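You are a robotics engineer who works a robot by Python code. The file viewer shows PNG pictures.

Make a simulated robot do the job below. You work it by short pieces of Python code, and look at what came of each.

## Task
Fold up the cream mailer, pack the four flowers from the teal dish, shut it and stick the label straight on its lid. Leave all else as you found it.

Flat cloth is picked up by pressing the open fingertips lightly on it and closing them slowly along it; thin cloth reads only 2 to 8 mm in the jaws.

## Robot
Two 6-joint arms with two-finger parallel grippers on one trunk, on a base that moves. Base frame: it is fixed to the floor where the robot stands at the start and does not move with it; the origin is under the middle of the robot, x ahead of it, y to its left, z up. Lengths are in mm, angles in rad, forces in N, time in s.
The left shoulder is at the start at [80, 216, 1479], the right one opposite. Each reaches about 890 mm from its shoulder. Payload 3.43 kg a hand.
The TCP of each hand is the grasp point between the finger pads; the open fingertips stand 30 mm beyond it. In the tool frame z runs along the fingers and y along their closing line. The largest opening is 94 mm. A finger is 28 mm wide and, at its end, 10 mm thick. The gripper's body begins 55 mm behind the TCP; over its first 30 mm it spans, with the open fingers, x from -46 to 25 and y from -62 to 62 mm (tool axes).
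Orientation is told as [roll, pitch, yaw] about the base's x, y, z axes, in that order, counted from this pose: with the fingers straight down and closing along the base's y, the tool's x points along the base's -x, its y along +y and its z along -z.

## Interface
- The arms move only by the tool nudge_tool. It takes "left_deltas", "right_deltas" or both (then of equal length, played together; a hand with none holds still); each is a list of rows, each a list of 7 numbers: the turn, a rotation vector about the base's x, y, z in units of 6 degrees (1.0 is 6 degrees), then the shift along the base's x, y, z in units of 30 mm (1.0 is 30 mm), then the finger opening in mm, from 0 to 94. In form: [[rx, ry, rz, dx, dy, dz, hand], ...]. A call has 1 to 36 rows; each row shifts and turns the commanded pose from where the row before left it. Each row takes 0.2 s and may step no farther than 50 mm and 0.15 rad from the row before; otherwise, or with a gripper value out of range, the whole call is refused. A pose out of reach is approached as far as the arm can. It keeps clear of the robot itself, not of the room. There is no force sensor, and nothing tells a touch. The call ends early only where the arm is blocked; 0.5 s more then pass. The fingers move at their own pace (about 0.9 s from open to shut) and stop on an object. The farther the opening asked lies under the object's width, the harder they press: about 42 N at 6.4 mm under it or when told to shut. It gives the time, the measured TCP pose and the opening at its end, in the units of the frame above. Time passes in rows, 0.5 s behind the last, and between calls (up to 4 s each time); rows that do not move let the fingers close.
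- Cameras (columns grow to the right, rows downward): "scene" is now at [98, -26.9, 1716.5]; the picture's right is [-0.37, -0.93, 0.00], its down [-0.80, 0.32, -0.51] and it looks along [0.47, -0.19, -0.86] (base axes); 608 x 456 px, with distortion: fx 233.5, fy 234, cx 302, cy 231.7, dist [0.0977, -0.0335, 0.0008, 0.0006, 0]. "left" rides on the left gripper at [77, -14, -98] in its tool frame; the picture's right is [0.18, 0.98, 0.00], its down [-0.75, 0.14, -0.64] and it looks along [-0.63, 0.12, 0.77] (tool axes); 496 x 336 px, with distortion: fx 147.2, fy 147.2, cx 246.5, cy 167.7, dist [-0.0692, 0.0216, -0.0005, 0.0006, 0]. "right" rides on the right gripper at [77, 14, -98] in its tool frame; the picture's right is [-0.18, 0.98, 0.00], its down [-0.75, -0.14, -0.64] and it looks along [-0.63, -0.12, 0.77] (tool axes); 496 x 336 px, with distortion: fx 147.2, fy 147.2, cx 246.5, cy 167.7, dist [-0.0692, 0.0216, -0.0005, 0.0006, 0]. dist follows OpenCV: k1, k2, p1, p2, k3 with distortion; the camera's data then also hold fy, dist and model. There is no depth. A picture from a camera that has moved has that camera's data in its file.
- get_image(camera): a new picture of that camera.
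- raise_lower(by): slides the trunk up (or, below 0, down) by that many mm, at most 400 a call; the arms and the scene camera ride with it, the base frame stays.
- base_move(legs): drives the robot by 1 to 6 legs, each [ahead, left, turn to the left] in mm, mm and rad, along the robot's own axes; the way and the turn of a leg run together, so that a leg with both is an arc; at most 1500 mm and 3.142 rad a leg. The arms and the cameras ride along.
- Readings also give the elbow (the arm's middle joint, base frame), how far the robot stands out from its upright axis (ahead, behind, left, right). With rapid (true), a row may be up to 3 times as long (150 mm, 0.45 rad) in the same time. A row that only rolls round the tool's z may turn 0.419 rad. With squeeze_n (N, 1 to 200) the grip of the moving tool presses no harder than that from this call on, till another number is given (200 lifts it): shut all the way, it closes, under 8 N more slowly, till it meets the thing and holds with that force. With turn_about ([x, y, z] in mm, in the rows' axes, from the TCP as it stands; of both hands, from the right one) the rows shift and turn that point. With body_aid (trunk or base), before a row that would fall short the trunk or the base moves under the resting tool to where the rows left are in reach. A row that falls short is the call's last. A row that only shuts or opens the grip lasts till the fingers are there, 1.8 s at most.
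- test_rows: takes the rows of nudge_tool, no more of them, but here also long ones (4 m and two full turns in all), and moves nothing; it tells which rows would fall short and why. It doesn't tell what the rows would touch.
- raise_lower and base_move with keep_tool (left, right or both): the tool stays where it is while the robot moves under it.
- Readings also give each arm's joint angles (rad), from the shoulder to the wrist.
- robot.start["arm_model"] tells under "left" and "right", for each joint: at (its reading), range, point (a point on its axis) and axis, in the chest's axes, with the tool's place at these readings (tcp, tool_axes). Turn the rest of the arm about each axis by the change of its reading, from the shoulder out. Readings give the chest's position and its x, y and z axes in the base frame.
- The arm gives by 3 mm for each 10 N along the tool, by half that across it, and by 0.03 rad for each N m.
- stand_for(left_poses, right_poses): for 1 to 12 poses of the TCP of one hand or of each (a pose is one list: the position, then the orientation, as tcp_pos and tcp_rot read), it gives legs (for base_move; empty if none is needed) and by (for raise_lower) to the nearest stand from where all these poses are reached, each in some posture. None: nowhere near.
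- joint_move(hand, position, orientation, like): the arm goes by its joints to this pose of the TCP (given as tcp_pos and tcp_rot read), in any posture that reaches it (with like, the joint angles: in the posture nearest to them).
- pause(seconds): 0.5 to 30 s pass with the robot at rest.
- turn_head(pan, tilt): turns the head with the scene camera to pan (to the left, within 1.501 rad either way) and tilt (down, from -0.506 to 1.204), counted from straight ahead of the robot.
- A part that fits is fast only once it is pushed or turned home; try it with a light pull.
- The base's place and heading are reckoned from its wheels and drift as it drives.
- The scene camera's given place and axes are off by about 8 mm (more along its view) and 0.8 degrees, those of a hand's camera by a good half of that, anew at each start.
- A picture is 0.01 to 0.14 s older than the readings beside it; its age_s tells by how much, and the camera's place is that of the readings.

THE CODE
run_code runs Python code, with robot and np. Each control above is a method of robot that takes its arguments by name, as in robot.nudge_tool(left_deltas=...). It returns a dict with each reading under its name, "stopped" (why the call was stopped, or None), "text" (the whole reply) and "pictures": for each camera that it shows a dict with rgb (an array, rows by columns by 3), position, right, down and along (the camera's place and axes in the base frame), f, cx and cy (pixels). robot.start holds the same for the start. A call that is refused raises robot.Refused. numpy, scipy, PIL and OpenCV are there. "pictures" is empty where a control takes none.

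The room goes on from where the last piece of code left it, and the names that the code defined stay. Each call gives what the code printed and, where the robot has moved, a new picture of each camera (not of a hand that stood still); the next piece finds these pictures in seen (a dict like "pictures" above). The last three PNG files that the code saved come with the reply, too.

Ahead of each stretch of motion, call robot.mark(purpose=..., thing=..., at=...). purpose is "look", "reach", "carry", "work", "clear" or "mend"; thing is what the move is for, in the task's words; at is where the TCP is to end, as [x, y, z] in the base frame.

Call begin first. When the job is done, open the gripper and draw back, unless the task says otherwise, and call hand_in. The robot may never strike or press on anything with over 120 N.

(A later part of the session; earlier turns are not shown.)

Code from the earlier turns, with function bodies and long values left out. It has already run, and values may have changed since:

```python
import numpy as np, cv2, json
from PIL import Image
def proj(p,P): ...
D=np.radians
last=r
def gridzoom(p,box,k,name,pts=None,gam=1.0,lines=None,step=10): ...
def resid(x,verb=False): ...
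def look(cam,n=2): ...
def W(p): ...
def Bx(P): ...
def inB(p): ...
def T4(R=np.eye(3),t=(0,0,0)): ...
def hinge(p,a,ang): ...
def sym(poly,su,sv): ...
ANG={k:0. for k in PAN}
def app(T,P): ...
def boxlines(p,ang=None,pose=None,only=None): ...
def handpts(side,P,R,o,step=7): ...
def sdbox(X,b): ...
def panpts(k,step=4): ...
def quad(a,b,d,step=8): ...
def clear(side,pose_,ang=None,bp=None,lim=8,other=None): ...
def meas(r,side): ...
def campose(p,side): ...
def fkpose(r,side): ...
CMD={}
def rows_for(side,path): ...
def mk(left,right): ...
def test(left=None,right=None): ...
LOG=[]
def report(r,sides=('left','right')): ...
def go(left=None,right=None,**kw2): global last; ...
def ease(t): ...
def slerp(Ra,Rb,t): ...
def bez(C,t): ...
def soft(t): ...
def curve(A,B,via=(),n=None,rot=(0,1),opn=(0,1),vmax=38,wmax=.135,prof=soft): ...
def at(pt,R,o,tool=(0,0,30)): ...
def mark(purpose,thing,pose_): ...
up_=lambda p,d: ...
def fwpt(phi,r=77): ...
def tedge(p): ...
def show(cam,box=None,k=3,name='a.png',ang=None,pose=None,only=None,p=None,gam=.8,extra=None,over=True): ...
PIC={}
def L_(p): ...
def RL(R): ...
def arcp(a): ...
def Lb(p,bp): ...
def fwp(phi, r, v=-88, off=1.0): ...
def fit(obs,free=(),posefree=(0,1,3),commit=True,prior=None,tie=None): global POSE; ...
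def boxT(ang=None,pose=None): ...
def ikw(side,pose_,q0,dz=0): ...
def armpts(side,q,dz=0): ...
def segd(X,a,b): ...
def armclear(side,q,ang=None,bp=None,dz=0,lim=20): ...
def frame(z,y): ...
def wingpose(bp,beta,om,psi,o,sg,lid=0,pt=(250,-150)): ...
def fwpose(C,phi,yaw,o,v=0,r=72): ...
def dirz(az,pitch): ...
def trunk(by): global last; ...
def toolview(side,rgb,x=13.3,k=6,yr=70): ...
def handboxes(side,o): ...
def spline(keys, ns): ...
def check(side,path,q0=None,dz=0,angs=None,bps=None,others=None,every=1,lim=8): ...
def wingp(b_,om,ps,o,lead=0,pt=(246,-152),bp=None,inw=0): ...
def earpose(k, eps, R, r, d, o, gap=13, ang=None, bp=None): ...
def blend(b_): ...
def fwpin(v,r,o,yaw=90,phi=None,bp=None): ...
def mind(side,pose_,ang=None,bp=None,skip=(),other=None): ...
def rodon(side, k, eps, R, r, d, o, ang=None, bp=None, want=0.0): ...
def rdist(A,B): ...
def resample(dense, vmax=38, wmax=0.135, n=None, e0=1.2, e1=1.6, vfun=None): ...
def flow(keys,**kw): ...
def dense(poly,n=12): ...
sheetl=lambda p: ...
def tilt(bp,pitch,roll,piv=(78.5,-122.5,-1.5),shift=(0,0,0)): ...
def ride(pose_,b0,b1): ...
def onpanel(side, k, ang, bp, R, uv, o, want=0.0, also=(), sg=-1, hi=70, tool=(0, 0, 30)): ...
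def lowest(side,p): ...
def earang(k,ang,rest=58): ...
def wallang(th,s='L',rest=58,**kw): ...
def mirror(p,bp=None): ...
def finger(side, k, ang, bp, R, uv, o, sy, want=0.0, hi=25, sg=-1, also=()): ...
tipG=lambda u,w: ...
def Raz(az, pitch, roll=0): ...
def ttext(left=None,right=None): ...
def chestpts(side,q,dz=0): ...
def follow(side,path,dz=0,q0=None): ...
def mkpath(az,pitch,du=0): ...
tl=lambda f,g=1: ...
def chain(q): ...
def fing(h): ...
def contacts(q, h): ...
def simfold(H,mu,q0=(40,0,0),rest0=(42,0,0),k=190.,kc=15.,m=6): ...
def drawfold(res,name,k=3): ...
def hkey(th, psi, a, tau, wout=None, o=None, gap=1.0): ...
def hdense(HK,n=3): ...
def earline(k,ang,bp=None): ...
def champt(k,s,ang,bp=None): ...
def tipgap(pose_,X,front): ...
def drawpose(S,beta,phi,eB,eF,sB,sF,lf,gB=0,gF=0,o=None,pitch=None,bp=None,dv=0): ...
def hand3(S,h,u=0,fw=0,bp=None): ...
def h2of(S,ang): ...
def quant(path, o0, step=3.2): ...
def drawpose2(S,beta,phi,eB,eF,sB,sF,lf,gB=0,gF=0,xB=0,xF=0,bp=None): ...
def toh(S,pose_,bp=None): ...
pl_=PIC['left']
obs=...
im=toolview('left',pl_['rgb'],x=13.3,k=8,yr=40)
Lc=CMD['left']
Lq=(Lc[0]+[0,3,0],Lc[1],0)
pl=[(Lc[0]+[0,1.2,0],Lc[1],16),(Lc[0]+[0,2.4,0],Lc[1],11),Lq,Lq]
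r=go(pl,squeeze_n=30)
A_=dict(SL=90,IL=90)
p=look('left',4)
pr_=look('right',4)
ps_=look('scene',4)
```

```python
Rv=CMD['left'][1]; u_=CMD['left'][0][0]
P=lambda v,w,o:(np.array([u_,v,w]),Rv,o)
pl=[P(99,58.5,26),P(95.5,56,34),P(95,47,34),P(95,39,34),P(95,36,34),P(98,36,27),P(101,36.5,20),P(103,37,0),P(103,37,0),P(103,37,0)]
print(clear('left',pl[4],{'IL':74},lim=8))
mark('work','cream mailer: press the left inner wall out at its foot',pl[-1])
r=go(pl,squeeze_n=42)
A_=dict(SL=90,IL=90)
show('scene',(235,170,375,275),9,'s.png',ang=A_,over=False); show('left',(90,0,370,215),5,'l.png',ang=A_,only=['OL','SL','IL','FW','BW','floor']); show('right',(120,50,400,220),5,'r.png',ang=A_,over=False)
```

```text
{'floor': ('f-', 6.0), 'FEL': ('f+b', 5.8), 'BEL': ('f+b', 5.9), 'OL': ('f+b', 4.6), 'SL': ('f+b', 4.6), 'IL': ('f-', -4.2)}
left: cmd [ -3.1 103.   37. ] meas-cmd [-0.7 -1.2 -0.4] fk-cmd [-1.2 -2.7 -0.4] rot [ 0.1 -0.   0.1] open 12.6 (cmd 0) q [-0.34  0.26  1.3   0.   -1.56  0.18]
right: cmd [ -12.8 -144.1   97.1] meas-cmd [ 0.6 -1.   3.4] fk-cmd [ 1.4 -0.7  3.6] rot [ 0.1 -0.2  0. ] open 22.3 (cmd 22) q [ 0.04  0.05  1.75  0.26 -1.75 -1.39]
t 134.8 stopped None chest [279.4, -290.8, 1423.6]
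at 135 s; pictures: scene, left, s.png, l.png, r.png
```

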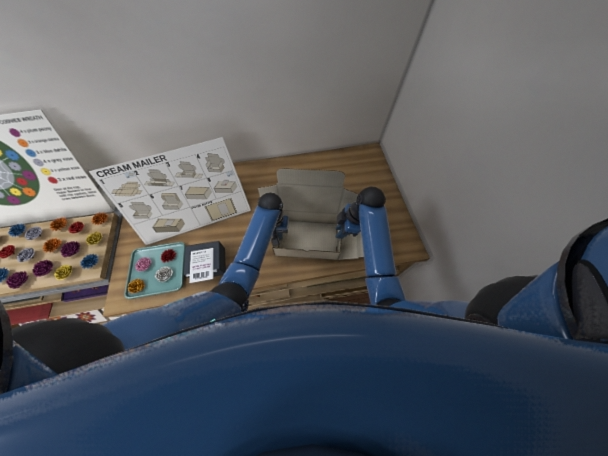

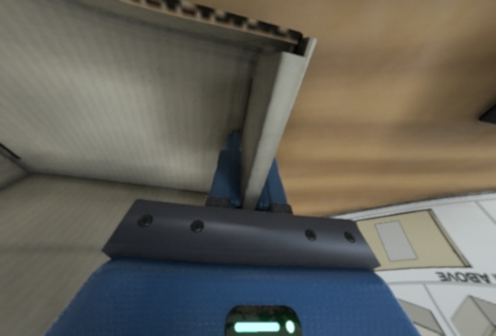

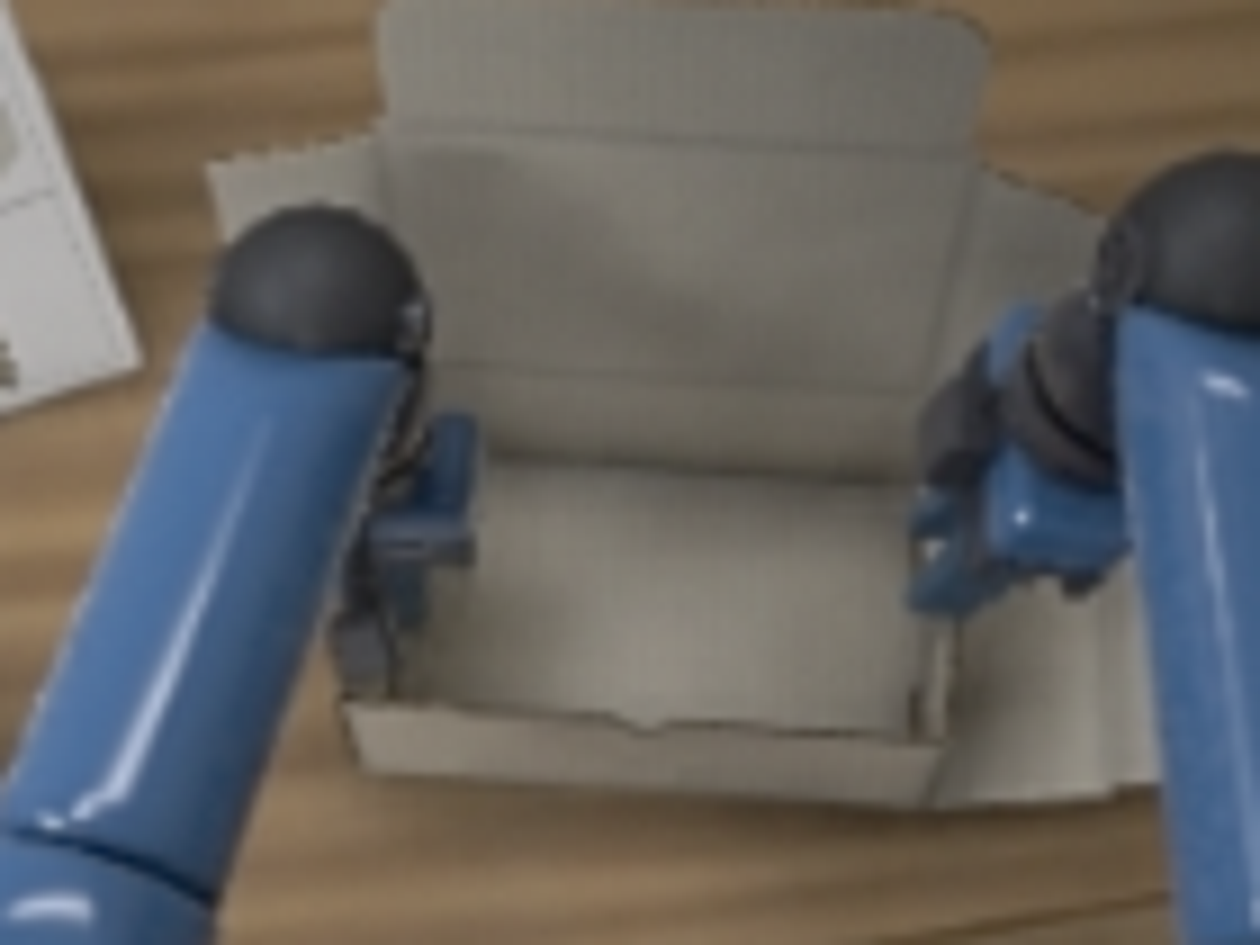

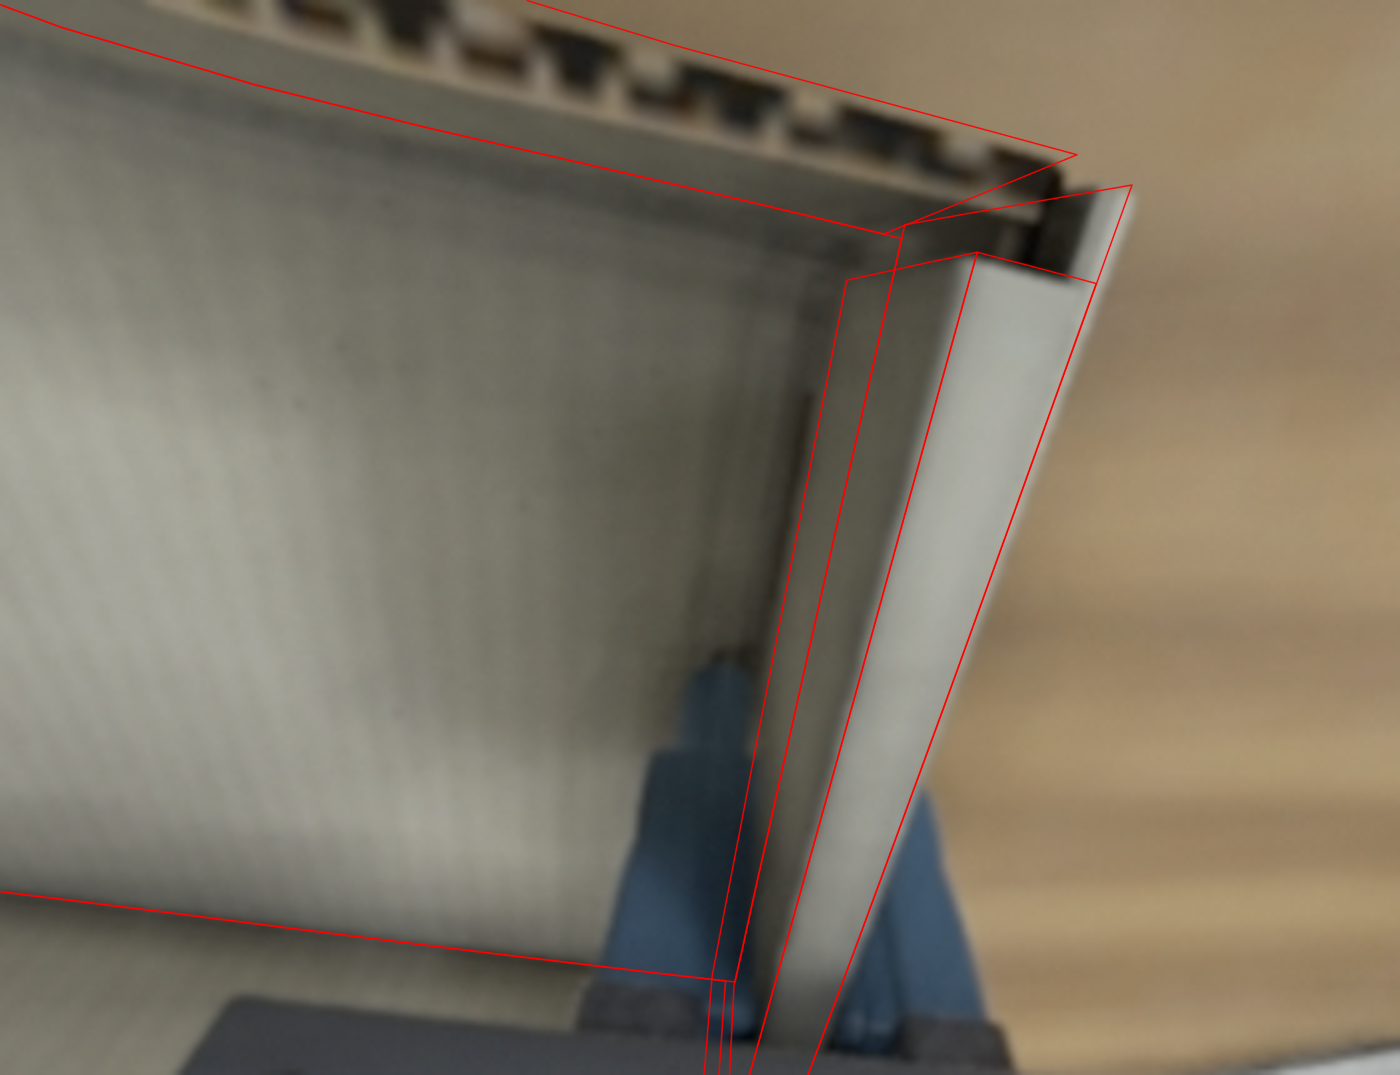

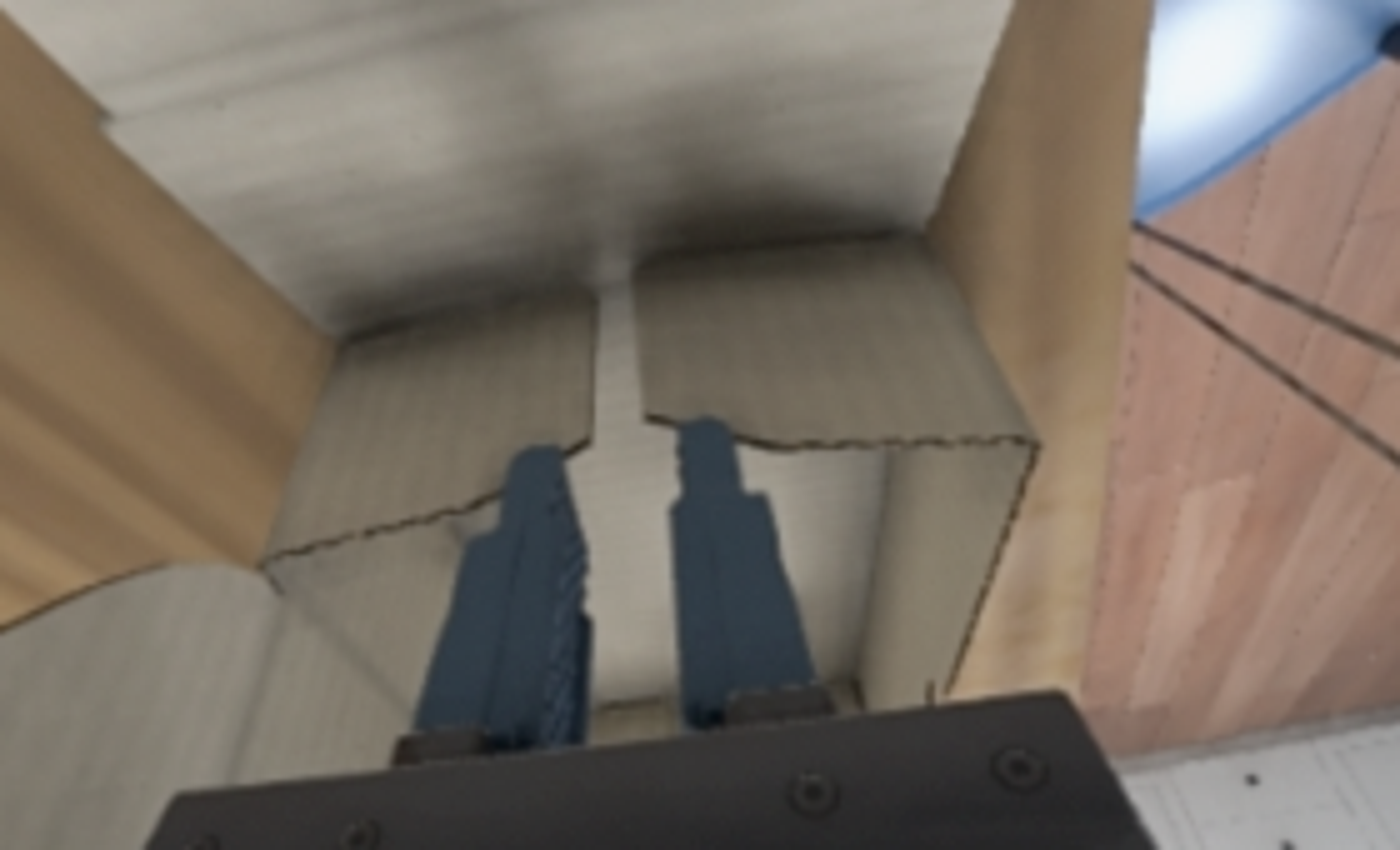

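```python
print([l[:80] for l in last['text'].split('\n')][-8:], [k for k in last if k not in LOG[-3][1]])
p=look('left',6); PIC['left']=p
T=boxT({'SL':90,'IL':90})
sl=lambda q:[(proj(inB(q),app(T['floor'],dense([[-56,114.6,0],[-27,114.6,0],[-27,118.6,0],[-56,118.6,0]]))),(0,255,0))]
gridzoom(p,(215,40,285,150),11,'l.png',gam=.5)
gridzoom(p,(215,40,285,150),11,'l2.png',gam=.5,lines=sl(p))
pr_=look('right',6); gridzoom(pr_,(215,165,315,210),12,'r.png',gam=.7,lines=[(proj(inB(pr_),app(T['floor'],dense([[a,114.6,0],[b,114.6,0],[b,118.6,0],[a,118.6,0]]))),(0,255,0)) for a,b in((-56,-27),(27,56))])
```

```text
['right_elbow: [481.3, -449.9, 1066.0]', "left joints allow a turn about the tool's z of: [3.142, -2.793]", 'trunk travel left (down, up): [-756.0, 84.0]', 'robot x, y, heading: [279.6, -292.4, 0.351]', 'stands out: [549.0, 376.0, 347.0, 368.0]', 'chest position: [279.4, -290.8, 1423.6]', 'chest axes: [[0.9392, 0.3435, 0.0007], [-0.3435, 0.9392, 0.0], [-0.0007, -0.0003', 'head pan, tilt: [-0.099, 1.101]'] ['pictures']
at 135 s; pictures: l.png, l2.png, r.png
```

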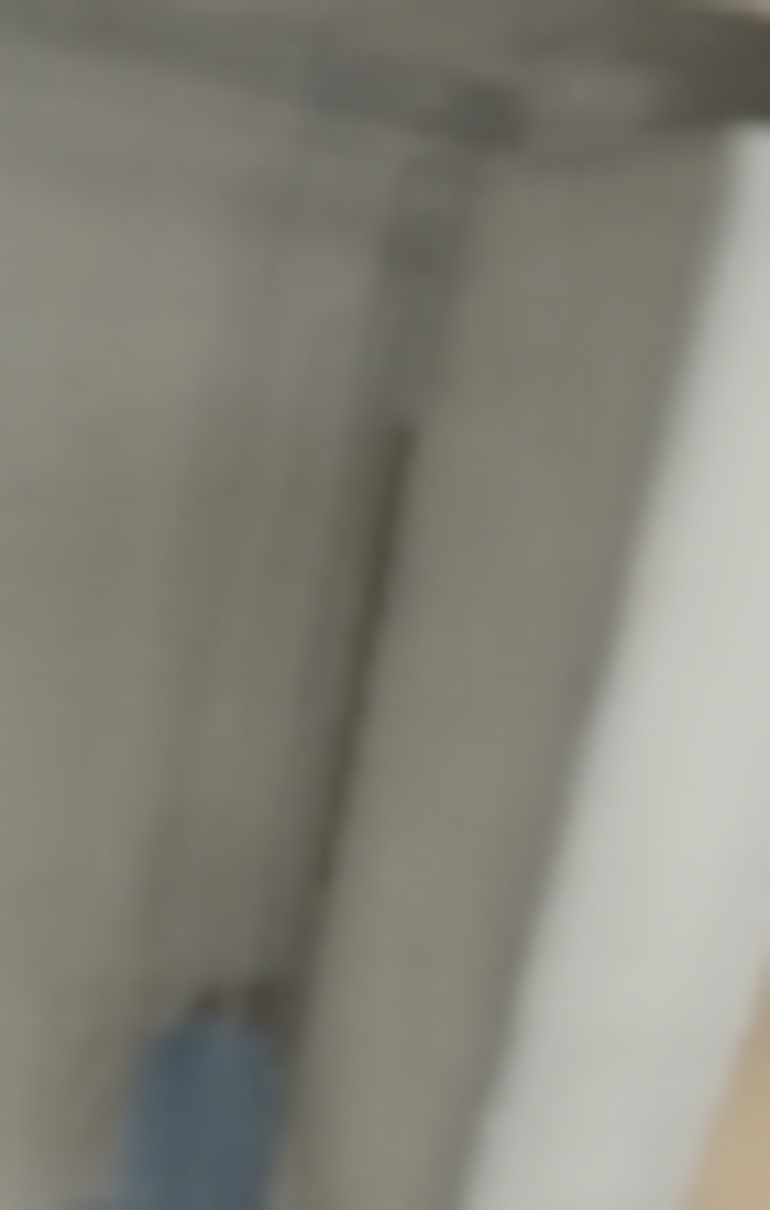

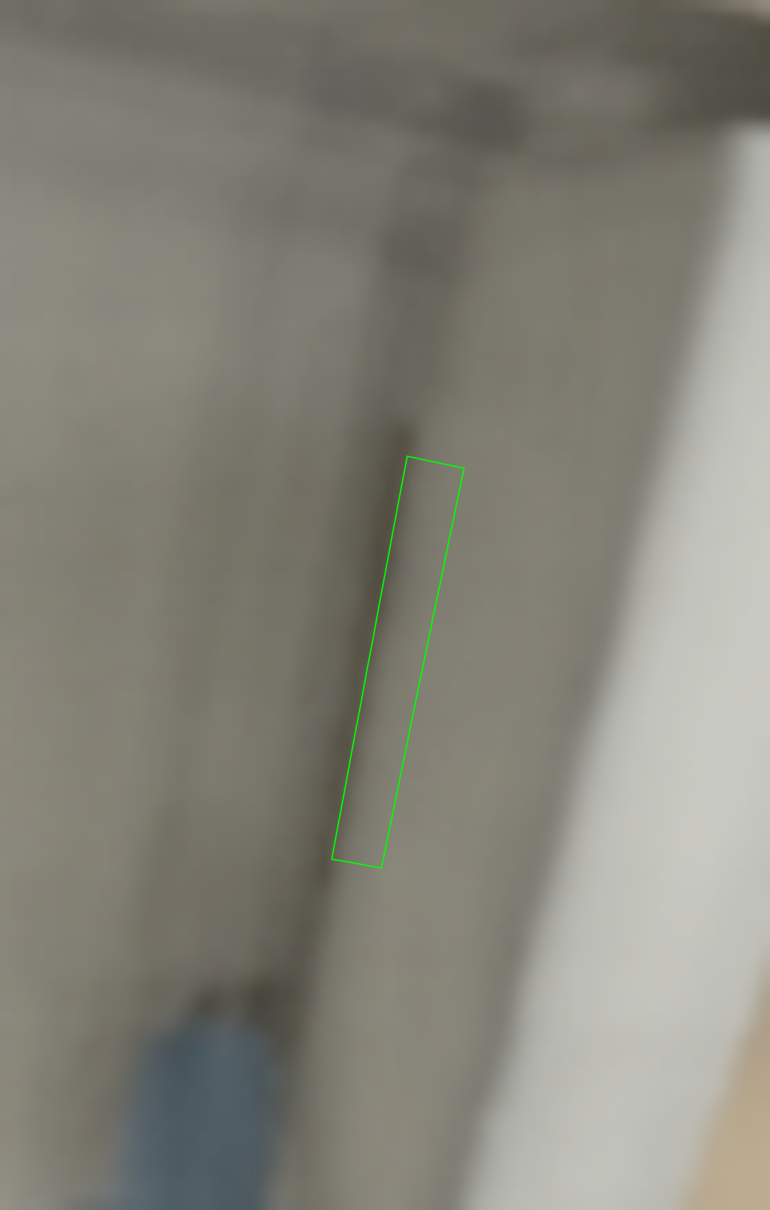

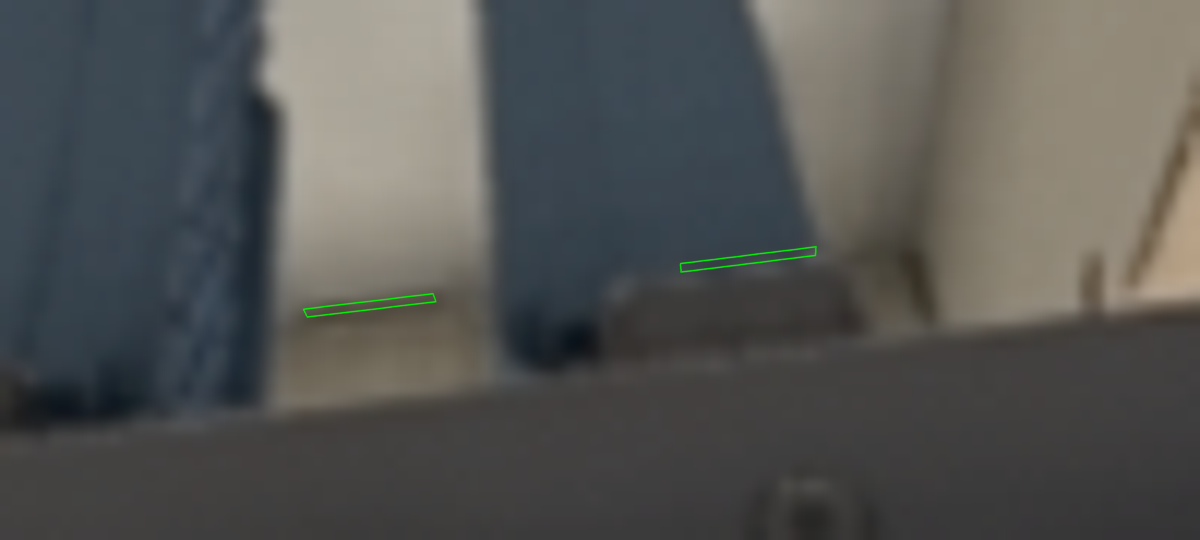

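```python
pl=[P(103,37,0),P(103,34.5,0),P(103,32,0),P(103,32,0)]
mark('work','cream mailer: press the left wall down so the tabs seat',pl[-1])
r=go(pl,squeeze_n=12)
p=look('left',4); gridzoom(p,(205,25,325,190),7,'l1.png',gam=.55)
r=go([P(103,33,22)])
p=look('left',4); PIC['left']=p; gridzoom(p,(205,25,325,190),7,'l2.png',gam=.55)
show('scene',(235,170,375,275),9,'s.png',ang=A_,over=False)
```

```text
left: cmd [ -3.1 103.   32. ] meas-cmd [-0.7 -1.1  4.4] fk-cmd [-1.4 -1.6  4. ] rot [ 0.1 -0.   0.1] open 13.4 (cmd 0) q [-0.34  0.26  1.29  0.   -1.56  0.18]
right: cmd [ -12.8 -144.1   97.1] meas-cmd [ 0.5 -0.9  3.4] fk-cmd [0.7 0.4 3.1] rot [ 0.1 -0.3 -0.1] open 22.2 (cmd 22) q [ 0.04  0.05  1.75  0.26 -1.75 -1.39]
t 135.7 stopped None chest [277.7, -290.1, 1423.4]
left: cmd [ -3.1 103.   33. ] meas-cmd [-0.4 -1.2  0.5] fk-cmd [-1.8 -2.4  0.7] rot [ 0.1 -0.   0.1] open 22.1 (cmd 22) q [-0.34  0.26  1.28  0.   -1.55  0.18]
right: cmd [ -12.8 -144.1   97.1] meas-cmd [ 0.5 -0.8  3.2] fk-cmd [ 0.8 -0.7  3.8] rot [ 0.1 -0.1  0.1] open 22.1 (cmd 22) q [ 0.04  0.05  1.75  0.26 -1.75 -1.39]
t 136.5 stopped None chest [279.1, -290.5, 1423.9]
at 137 s; pictures: scene, left, l1.png, l2.png, s.png
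```

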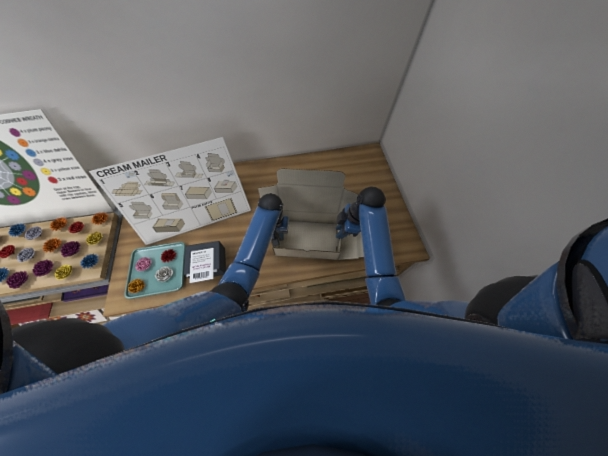

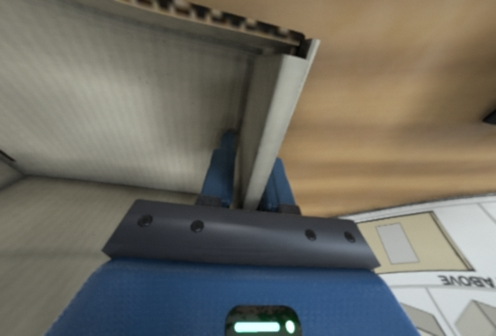

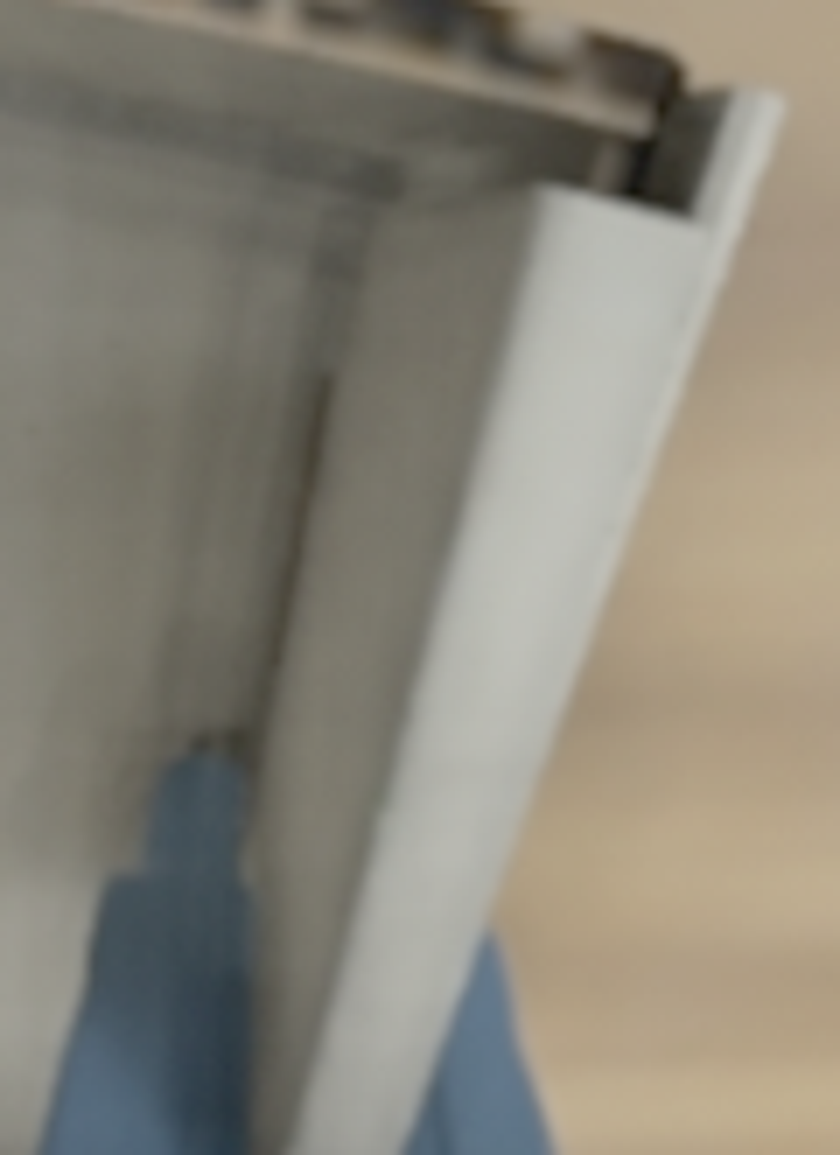

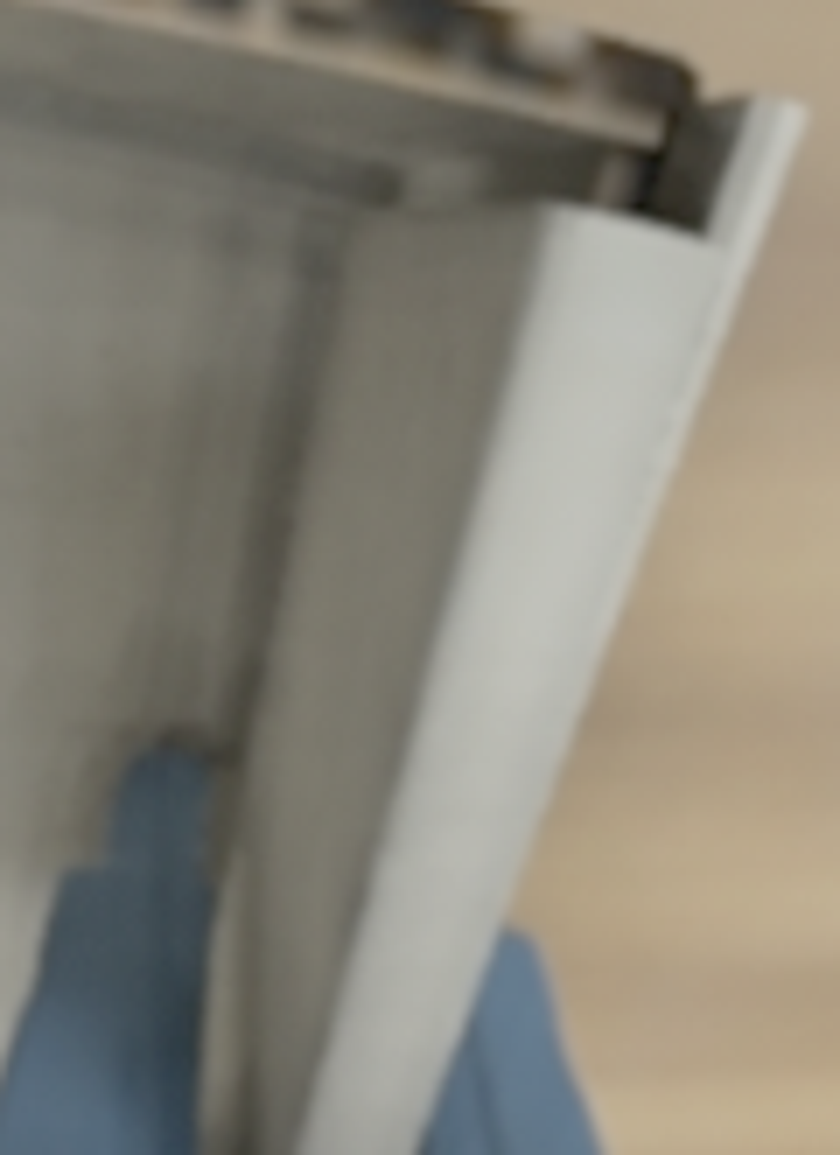

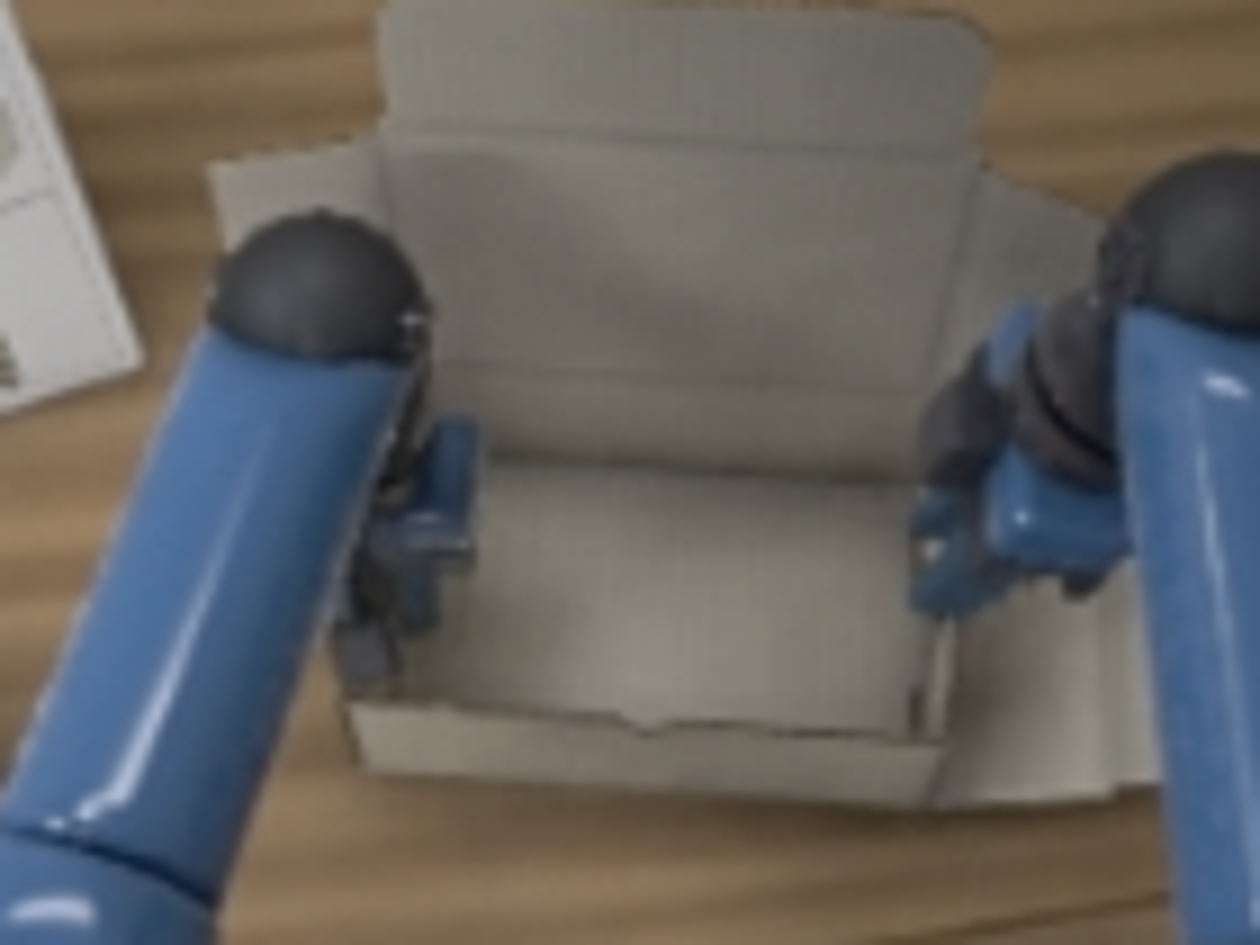

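```python
ANG.update(OL=90,SL=90,IL=89,FEL=90,BEL=90,FW=89,BW=88,FER=81,BER=81,OR=29,lid=-1)
for th in (26,30,34):
    h=(-157,56,12,50); print(th,contacts(D(np.array([th,0,0.])),h)[:,0].min().round(1),chain(D(np.array([th,0,0.])))[-1].round(0))
S0=hand3('R',(-160,56,11,50)); Rr=CMD['right'][1]
kr=[CMD['right'],(np.array([-14,-166,124.]),slerp(Rr,S0[1],.16),22),(np.array([-17,-245,146.]),slerp(Rr,S0[1],.6),22),up_(S0,[0,2,40]),S0]
prr=flow(kr); prr=[(p[0],p[1],22.4 if i<4 else 50) for i,p in enumerate(prr)]
Lh=P(103,34,0)
check('right',prr,others=Lh,lim=15); test([Lh],prr)
```

```text
26 5.3 [-145.   71.]
30 12.5 [-139.   80.]
34 20.3 [-133.   90.]
r 0 [ -13. -148.  103.] o22 q [ 0.05  0.05  1.76  0.26 -1.77 -1.34]  dq0.05 FER:f+=3 BER:f-=4
r 1 [ -14. -159.  117.] o22 q [ 0.07  0.05  1.81  0.26 -1.81 -1.23]  dq0.11 
r 2 [ -14. -171.  128.] o22 q [ 0.1   0.05  1.84  0.26 -1.85 -1.12]  dq0.11 WR:body=13
r 3 [ -15. -184.  135.] o22 q [ 0.14  0.05  1.86  0.26 -1.88 -1.02]  dq0.10 WR:body=9
r 4 [ -15. -199.  139.] o50 q [ 0.17  0.05  1.88  0.25 -1.9  -0.93]  dq0.10 WR:body=10
r 5 [ -16. -214.  142.] o50 q [ 0.21  0.05  1.88  0.25 -1.92 -0.84]  dq0.09 
r 6 [ -17. -229.  144.] o50 q [ 0.25  0.05  1.89  0.24 -1.93 -0.75]  dq0.09 
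r 7 [ -17. -245.  146.] o50 q [ 0.29  0.06  1.89  0.24 -1.95 -0.66]  dq0.09 
r 8 [ -17. -261.  148.] o50 q [ 0.33  0.07  1.88  0.23 -1.96 -0.57]  dq0.09 
r 9 [ -18. -277.  149.] o50 q [ 0.37  0.08  1.88  0.22 -1.98 -0.49]  dq0.09 
r 10 [ -18. -294.  148.] o50 q [ 0.41  0.09  1.86  0.22 -1.98 -0.4 ]  dq0.08 
r 11 [ -19. -311.  143.] o50 q [ 0.45  0.1   1.83  0.21 -1.98 -0.32]  dq0.08 
r 12 [ -19. -328.  123.] o50 q [ 0.49  0.1   1.77  0.19 -1.92 -0.26]  dq0.07 
r 13 [ -19. -331.   91.] o50 q [ 0.49  0.09  1.68  0.19 -1.83 -0.28]  dq0.09 IR:f+=13
r 14 [ -19. -331.   80.] o50 q [ 0.49  0.09  1.64  0.19 -1.79 -0.29]  dq0.03 IR:f+b=14
left_deltas 15 rows, max step 1.0 mm 0.0 rad
right_deltas 15 rows, max step 31.7 mm 0.127 rad
every row is in reach
at 137 s; pictures: scene
```

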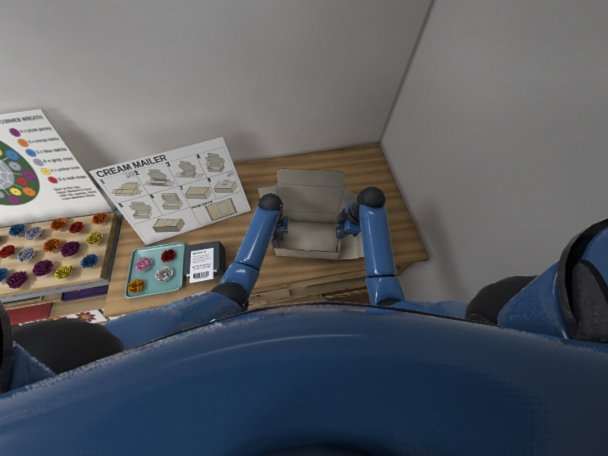

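```python
kr=[CMD['right'],(np.array([-24,-166,124.]),slerp(Rr,S0[1],.14),22),(np.array([-32,-245,146.]),slerp(Rr,S0[1],.6),22),up_(S0,[-2,2,40]),S0]
prr=flow(kr); prr=[tuple(CMD['right'])]*2+[(p[0],p[1],CMD['right'][2] if i<4 else 50) for i,p in enumerate(prr)]
print([mind('right',p) for p in prr[2:]])
mark('reach','cream mailer: right side wall',S0)
r=go([Lh],prr,squeeze_n=30)
show('scene',(235,150,415,275),7,'s.png'); show('left',(0,0,370,215),4,'l.png'); show('right',(0,0,496,260),3,'r.png')
```

```text
[(3.1, 'FER:f+'), (18.6, 'FER:f+'), (25.2, 'WR:body'), (23.7, 'WR:body'), (25.6, 'WR:body'), (41.6, 'WR:body'), (37.6, 'IR:f-'), (31.8, 'IR:f-'), (33.7, 'IR:f-'), (38.4, 'IR:f-'), (45.3, 'IR:f-'), (39.9, 'IR:f+'), (23.1, 'IR:f+'), (12.9, 'IR:f+'), (14.4, 'IR:f+b')]
left: cmd [ -3.1 103.   34. ] meas-cmd [ 0.6 -1.4 -0.5] fk-cmd [ 0.2 -2.2 -0.9] rot [ 0.1 -0.   0. ] open 13.0 (cmd 0) q [-0.34  0.26  1.28  0.   -1.55  0.18]
right: cmd [ -19.2 -330.9   79.9] meas-cmd [-0.2 -1.   1. ] fk-cmd [ 0.5 -1.9  0.3] rot [0.1 0.2 0.3] open 50.5 (cmd 50) q [ 0.5   0.09  1.65  0.19 -1.8  -0.3 ]
t 140.2 stopped None chest [280.3, -289.8, 1422.8]
at 140 s; pictures: scene, right, left, s.png, l.png, r.png
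```

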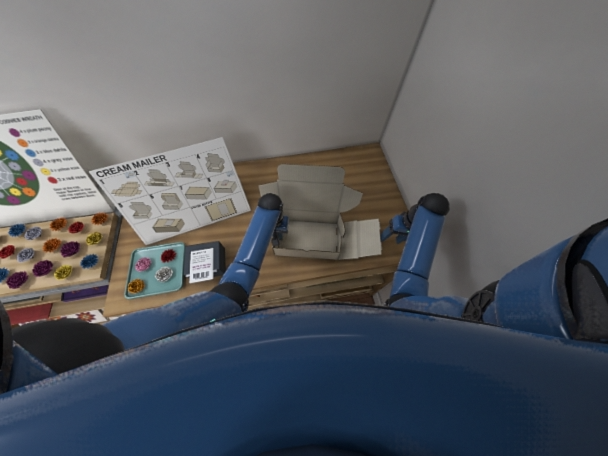

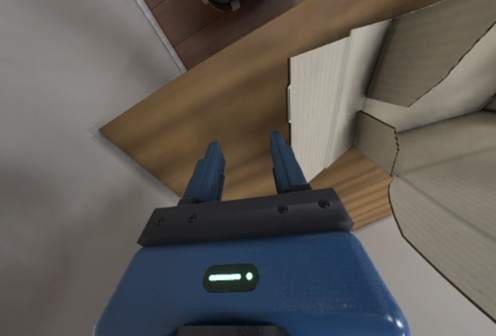

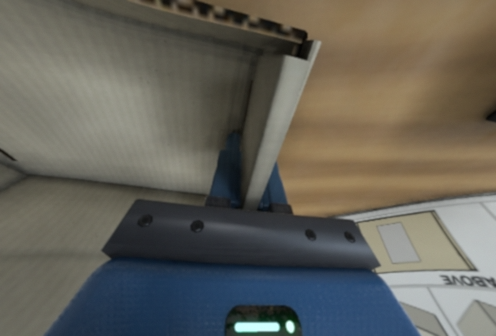

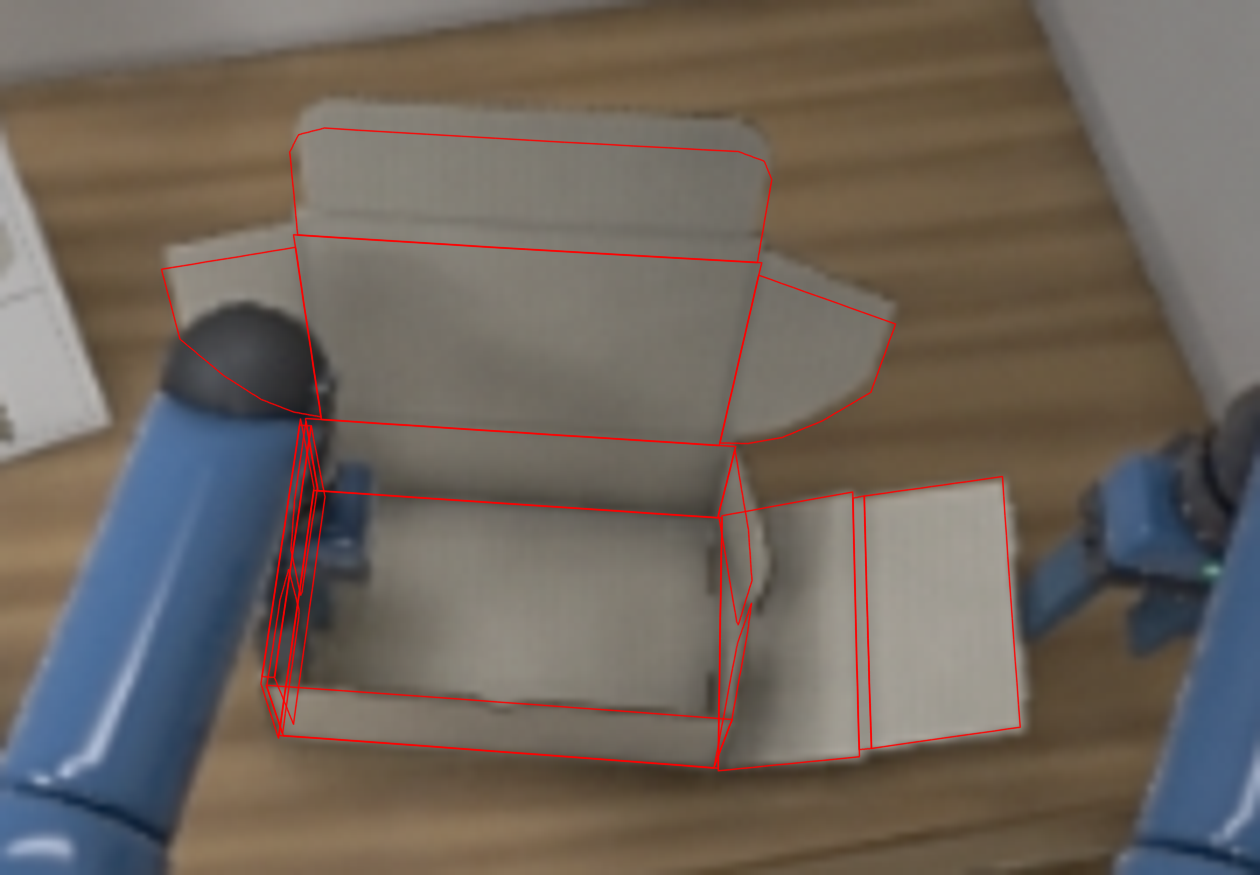

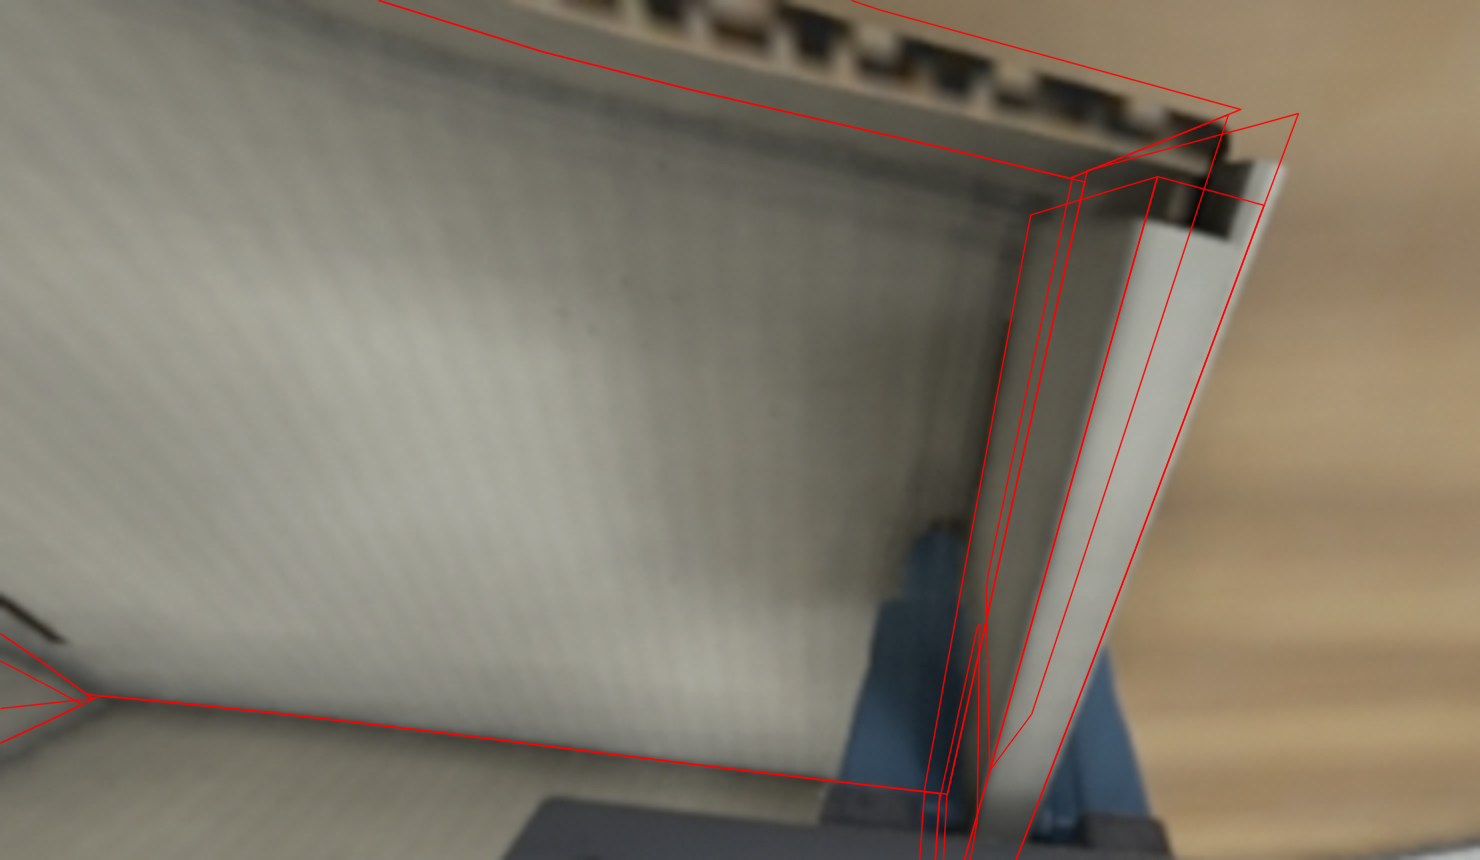

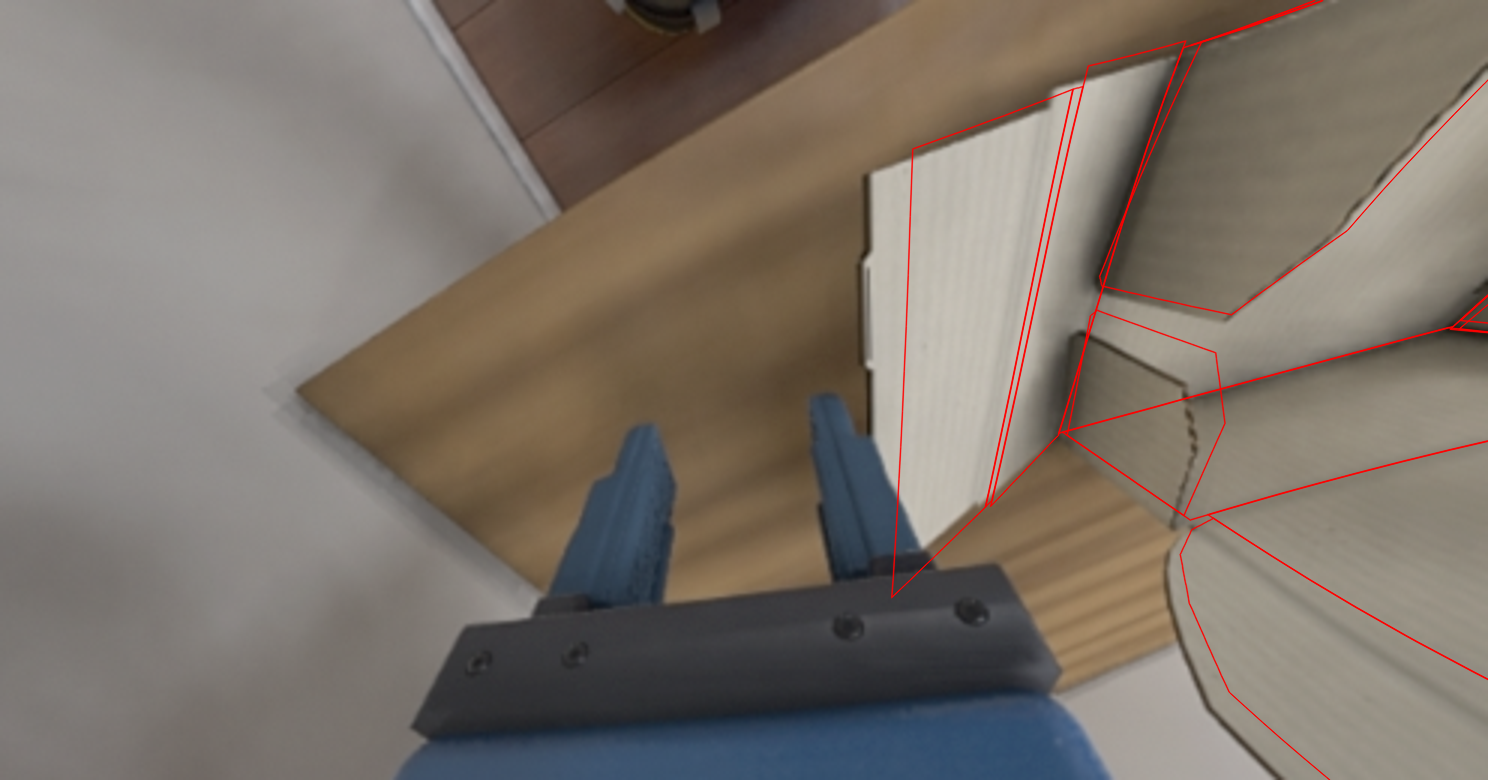

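```python
ps_,pl_,pr_=PIC['scene'],PIC['left'],PIC['right']
obs=[(ps_,(235,150),7,[('floor',(41.5,-116.6),(712,570)),('FW',(-155.5,-120),(729,716)),('floor',((-78.5,-120,-1.5),(-78.5,120,-1.5)),(550,757)),('floor',((78.5,-120),(78.5,120)),(550,505)),('WR',(278,-180),(896,303)),('WL',(278,180),(165,249)),('tuck',((381,-90),(381,90)),(550,107)),('IR',(72.6,-283.5),(1005,479)),('IR',(-72.6,-283.5),(1026,732))]),
 (pr_,(0,0),3,[('IR',(-72.6,-283.5),(868,175)),('OR',(-80,-201.5),(1052,90)),('OR',(80,-122.5),(1062,434)),('FER',(-138.5,-194.5),(1226,319)),('FER',(-85,-194.5),(1098,287)),('BER',(138.5,-194.5),(1186,385)),('BER',(85,-194.5),(1076,334)),('BER',(153.5,-120),(1173,526))])]
_=fit(obs,free=['BW','lid','FW','FER','BER','OR'])
pm=(*meas(last,'right'),50.5); print(toh('R',pm),toh('R',CMD['right']),clear('right',pm,lim=15))
```

```text
pose [ -7.1 -18.4   0.   -1.4   0.    0. ] {'BW': 84.5, 'lid': -1.0, 'FW': 88.7, 'FER': 81.0, 'BER': 72.4, 'OR': 25.6} res [-0.2  0.   0.8  0.3 -0.4  0.1 -0.4 -0.7 -0.2  0.4  0.2  0.   0.   0.1
 -0.7 -0.7  0.2  1.8 -1.3 -2.   1.1  0.   0.4  0.   1.3 -0.3  0.6  0.3
 -1.1  0.9 -0.2 -0.   0.  -0.   0.  -0.1 -0. ]
(array([-160.08992783,   57.15008478,   11.11674948,   50.5       ]), np.float64(-4.411264555073689)) (array([-159.3329358 ,   55.99967548,   10.99924233,   50.        ]), np.float64(-4.09994569423527)) {'IR': ('f+', 8.7)}
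at 140 s; pictures: none, as the robot has not moved
```

```python
def hedge(th,psi,tau,e=18,o=50):
    # inner finger's back on the wall's free edge, e mm above the fingertip
    P_=chain(D(np.array([th,psi/2,psi/2])))[-1]; t=D(tau); ey=np.array([np.cos(t),np.sin(t)]); eb=np.array([-np.sin(t),np.cos(t)])
    p=P_-eb*e-ey*9.8; return (p[0],p[1],tau,o)
h0,u0=toh('R',CMD['right'])
HK=[h0,hedge(26,0,12,17),hedge(35,2,16,17),hedge(45,3,21,18),hedge(56,5,27,21)]
print(np.array(HK).round(1))
Hd=hdense(HK,12); dr=[hand3('R',h,u=u0*(1-i/len(Hd))) for i,h in enumerate(Hd)]; dr[0]=tuple(CMD['right'])
prr=resample(dr,vmax=9,wmax=.06,e0=1,e1=1.2); prr=[(p[0],p[1],50) for p in prr]; print(len(prr))
mark('work','cream mailer: raise the right side wall',prr[-1])
r=go(None,prr)
A_=dict(OR=56,SR=2.5,IR=2.5,FER=88,BER=85)
show('scene',(235,150,415,275),7,'s.png',ang=A_); show('right',(0,0,496,260),3,'r.png',ang=A_)
```

```text
[[-159.3   56.    11.    50. ]
 [-150.8   51.9   12.    50. ]
 [-135.    75.5   16.    50. ]
 [-113.6   96.4   21.    50. ]
 [ -83.4  113.9   27.    50. ]]
12
left: cmd [ -3.1 103.   34. ] meas-cmd [ 0.5 -1.4 -0.5] fk-cmd [ 0.2 -2.2 -0.9] rot [ 0.1 -0.   0.1] open 13.0 (cmd 0) q [-0.34  0.26  1.28  0.   -1.55  0.18]
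right: cmd [ -13.3 -260.7  128.5] meas-cmd [ 0.2 -0.8  1.1] fk-cmd [ 0.4 -0.6 -0.5] rot [ 0.  -0.2  0.1] open 50.5 (cmd 50) q [ 0.45  0.09  1.74  0.48 -1.93 -0.14]
t 143.0 stopped None chest [280.2, -289.9, 1422.8]
at 143 s; pictures: scene, right, s.png, r.png
```

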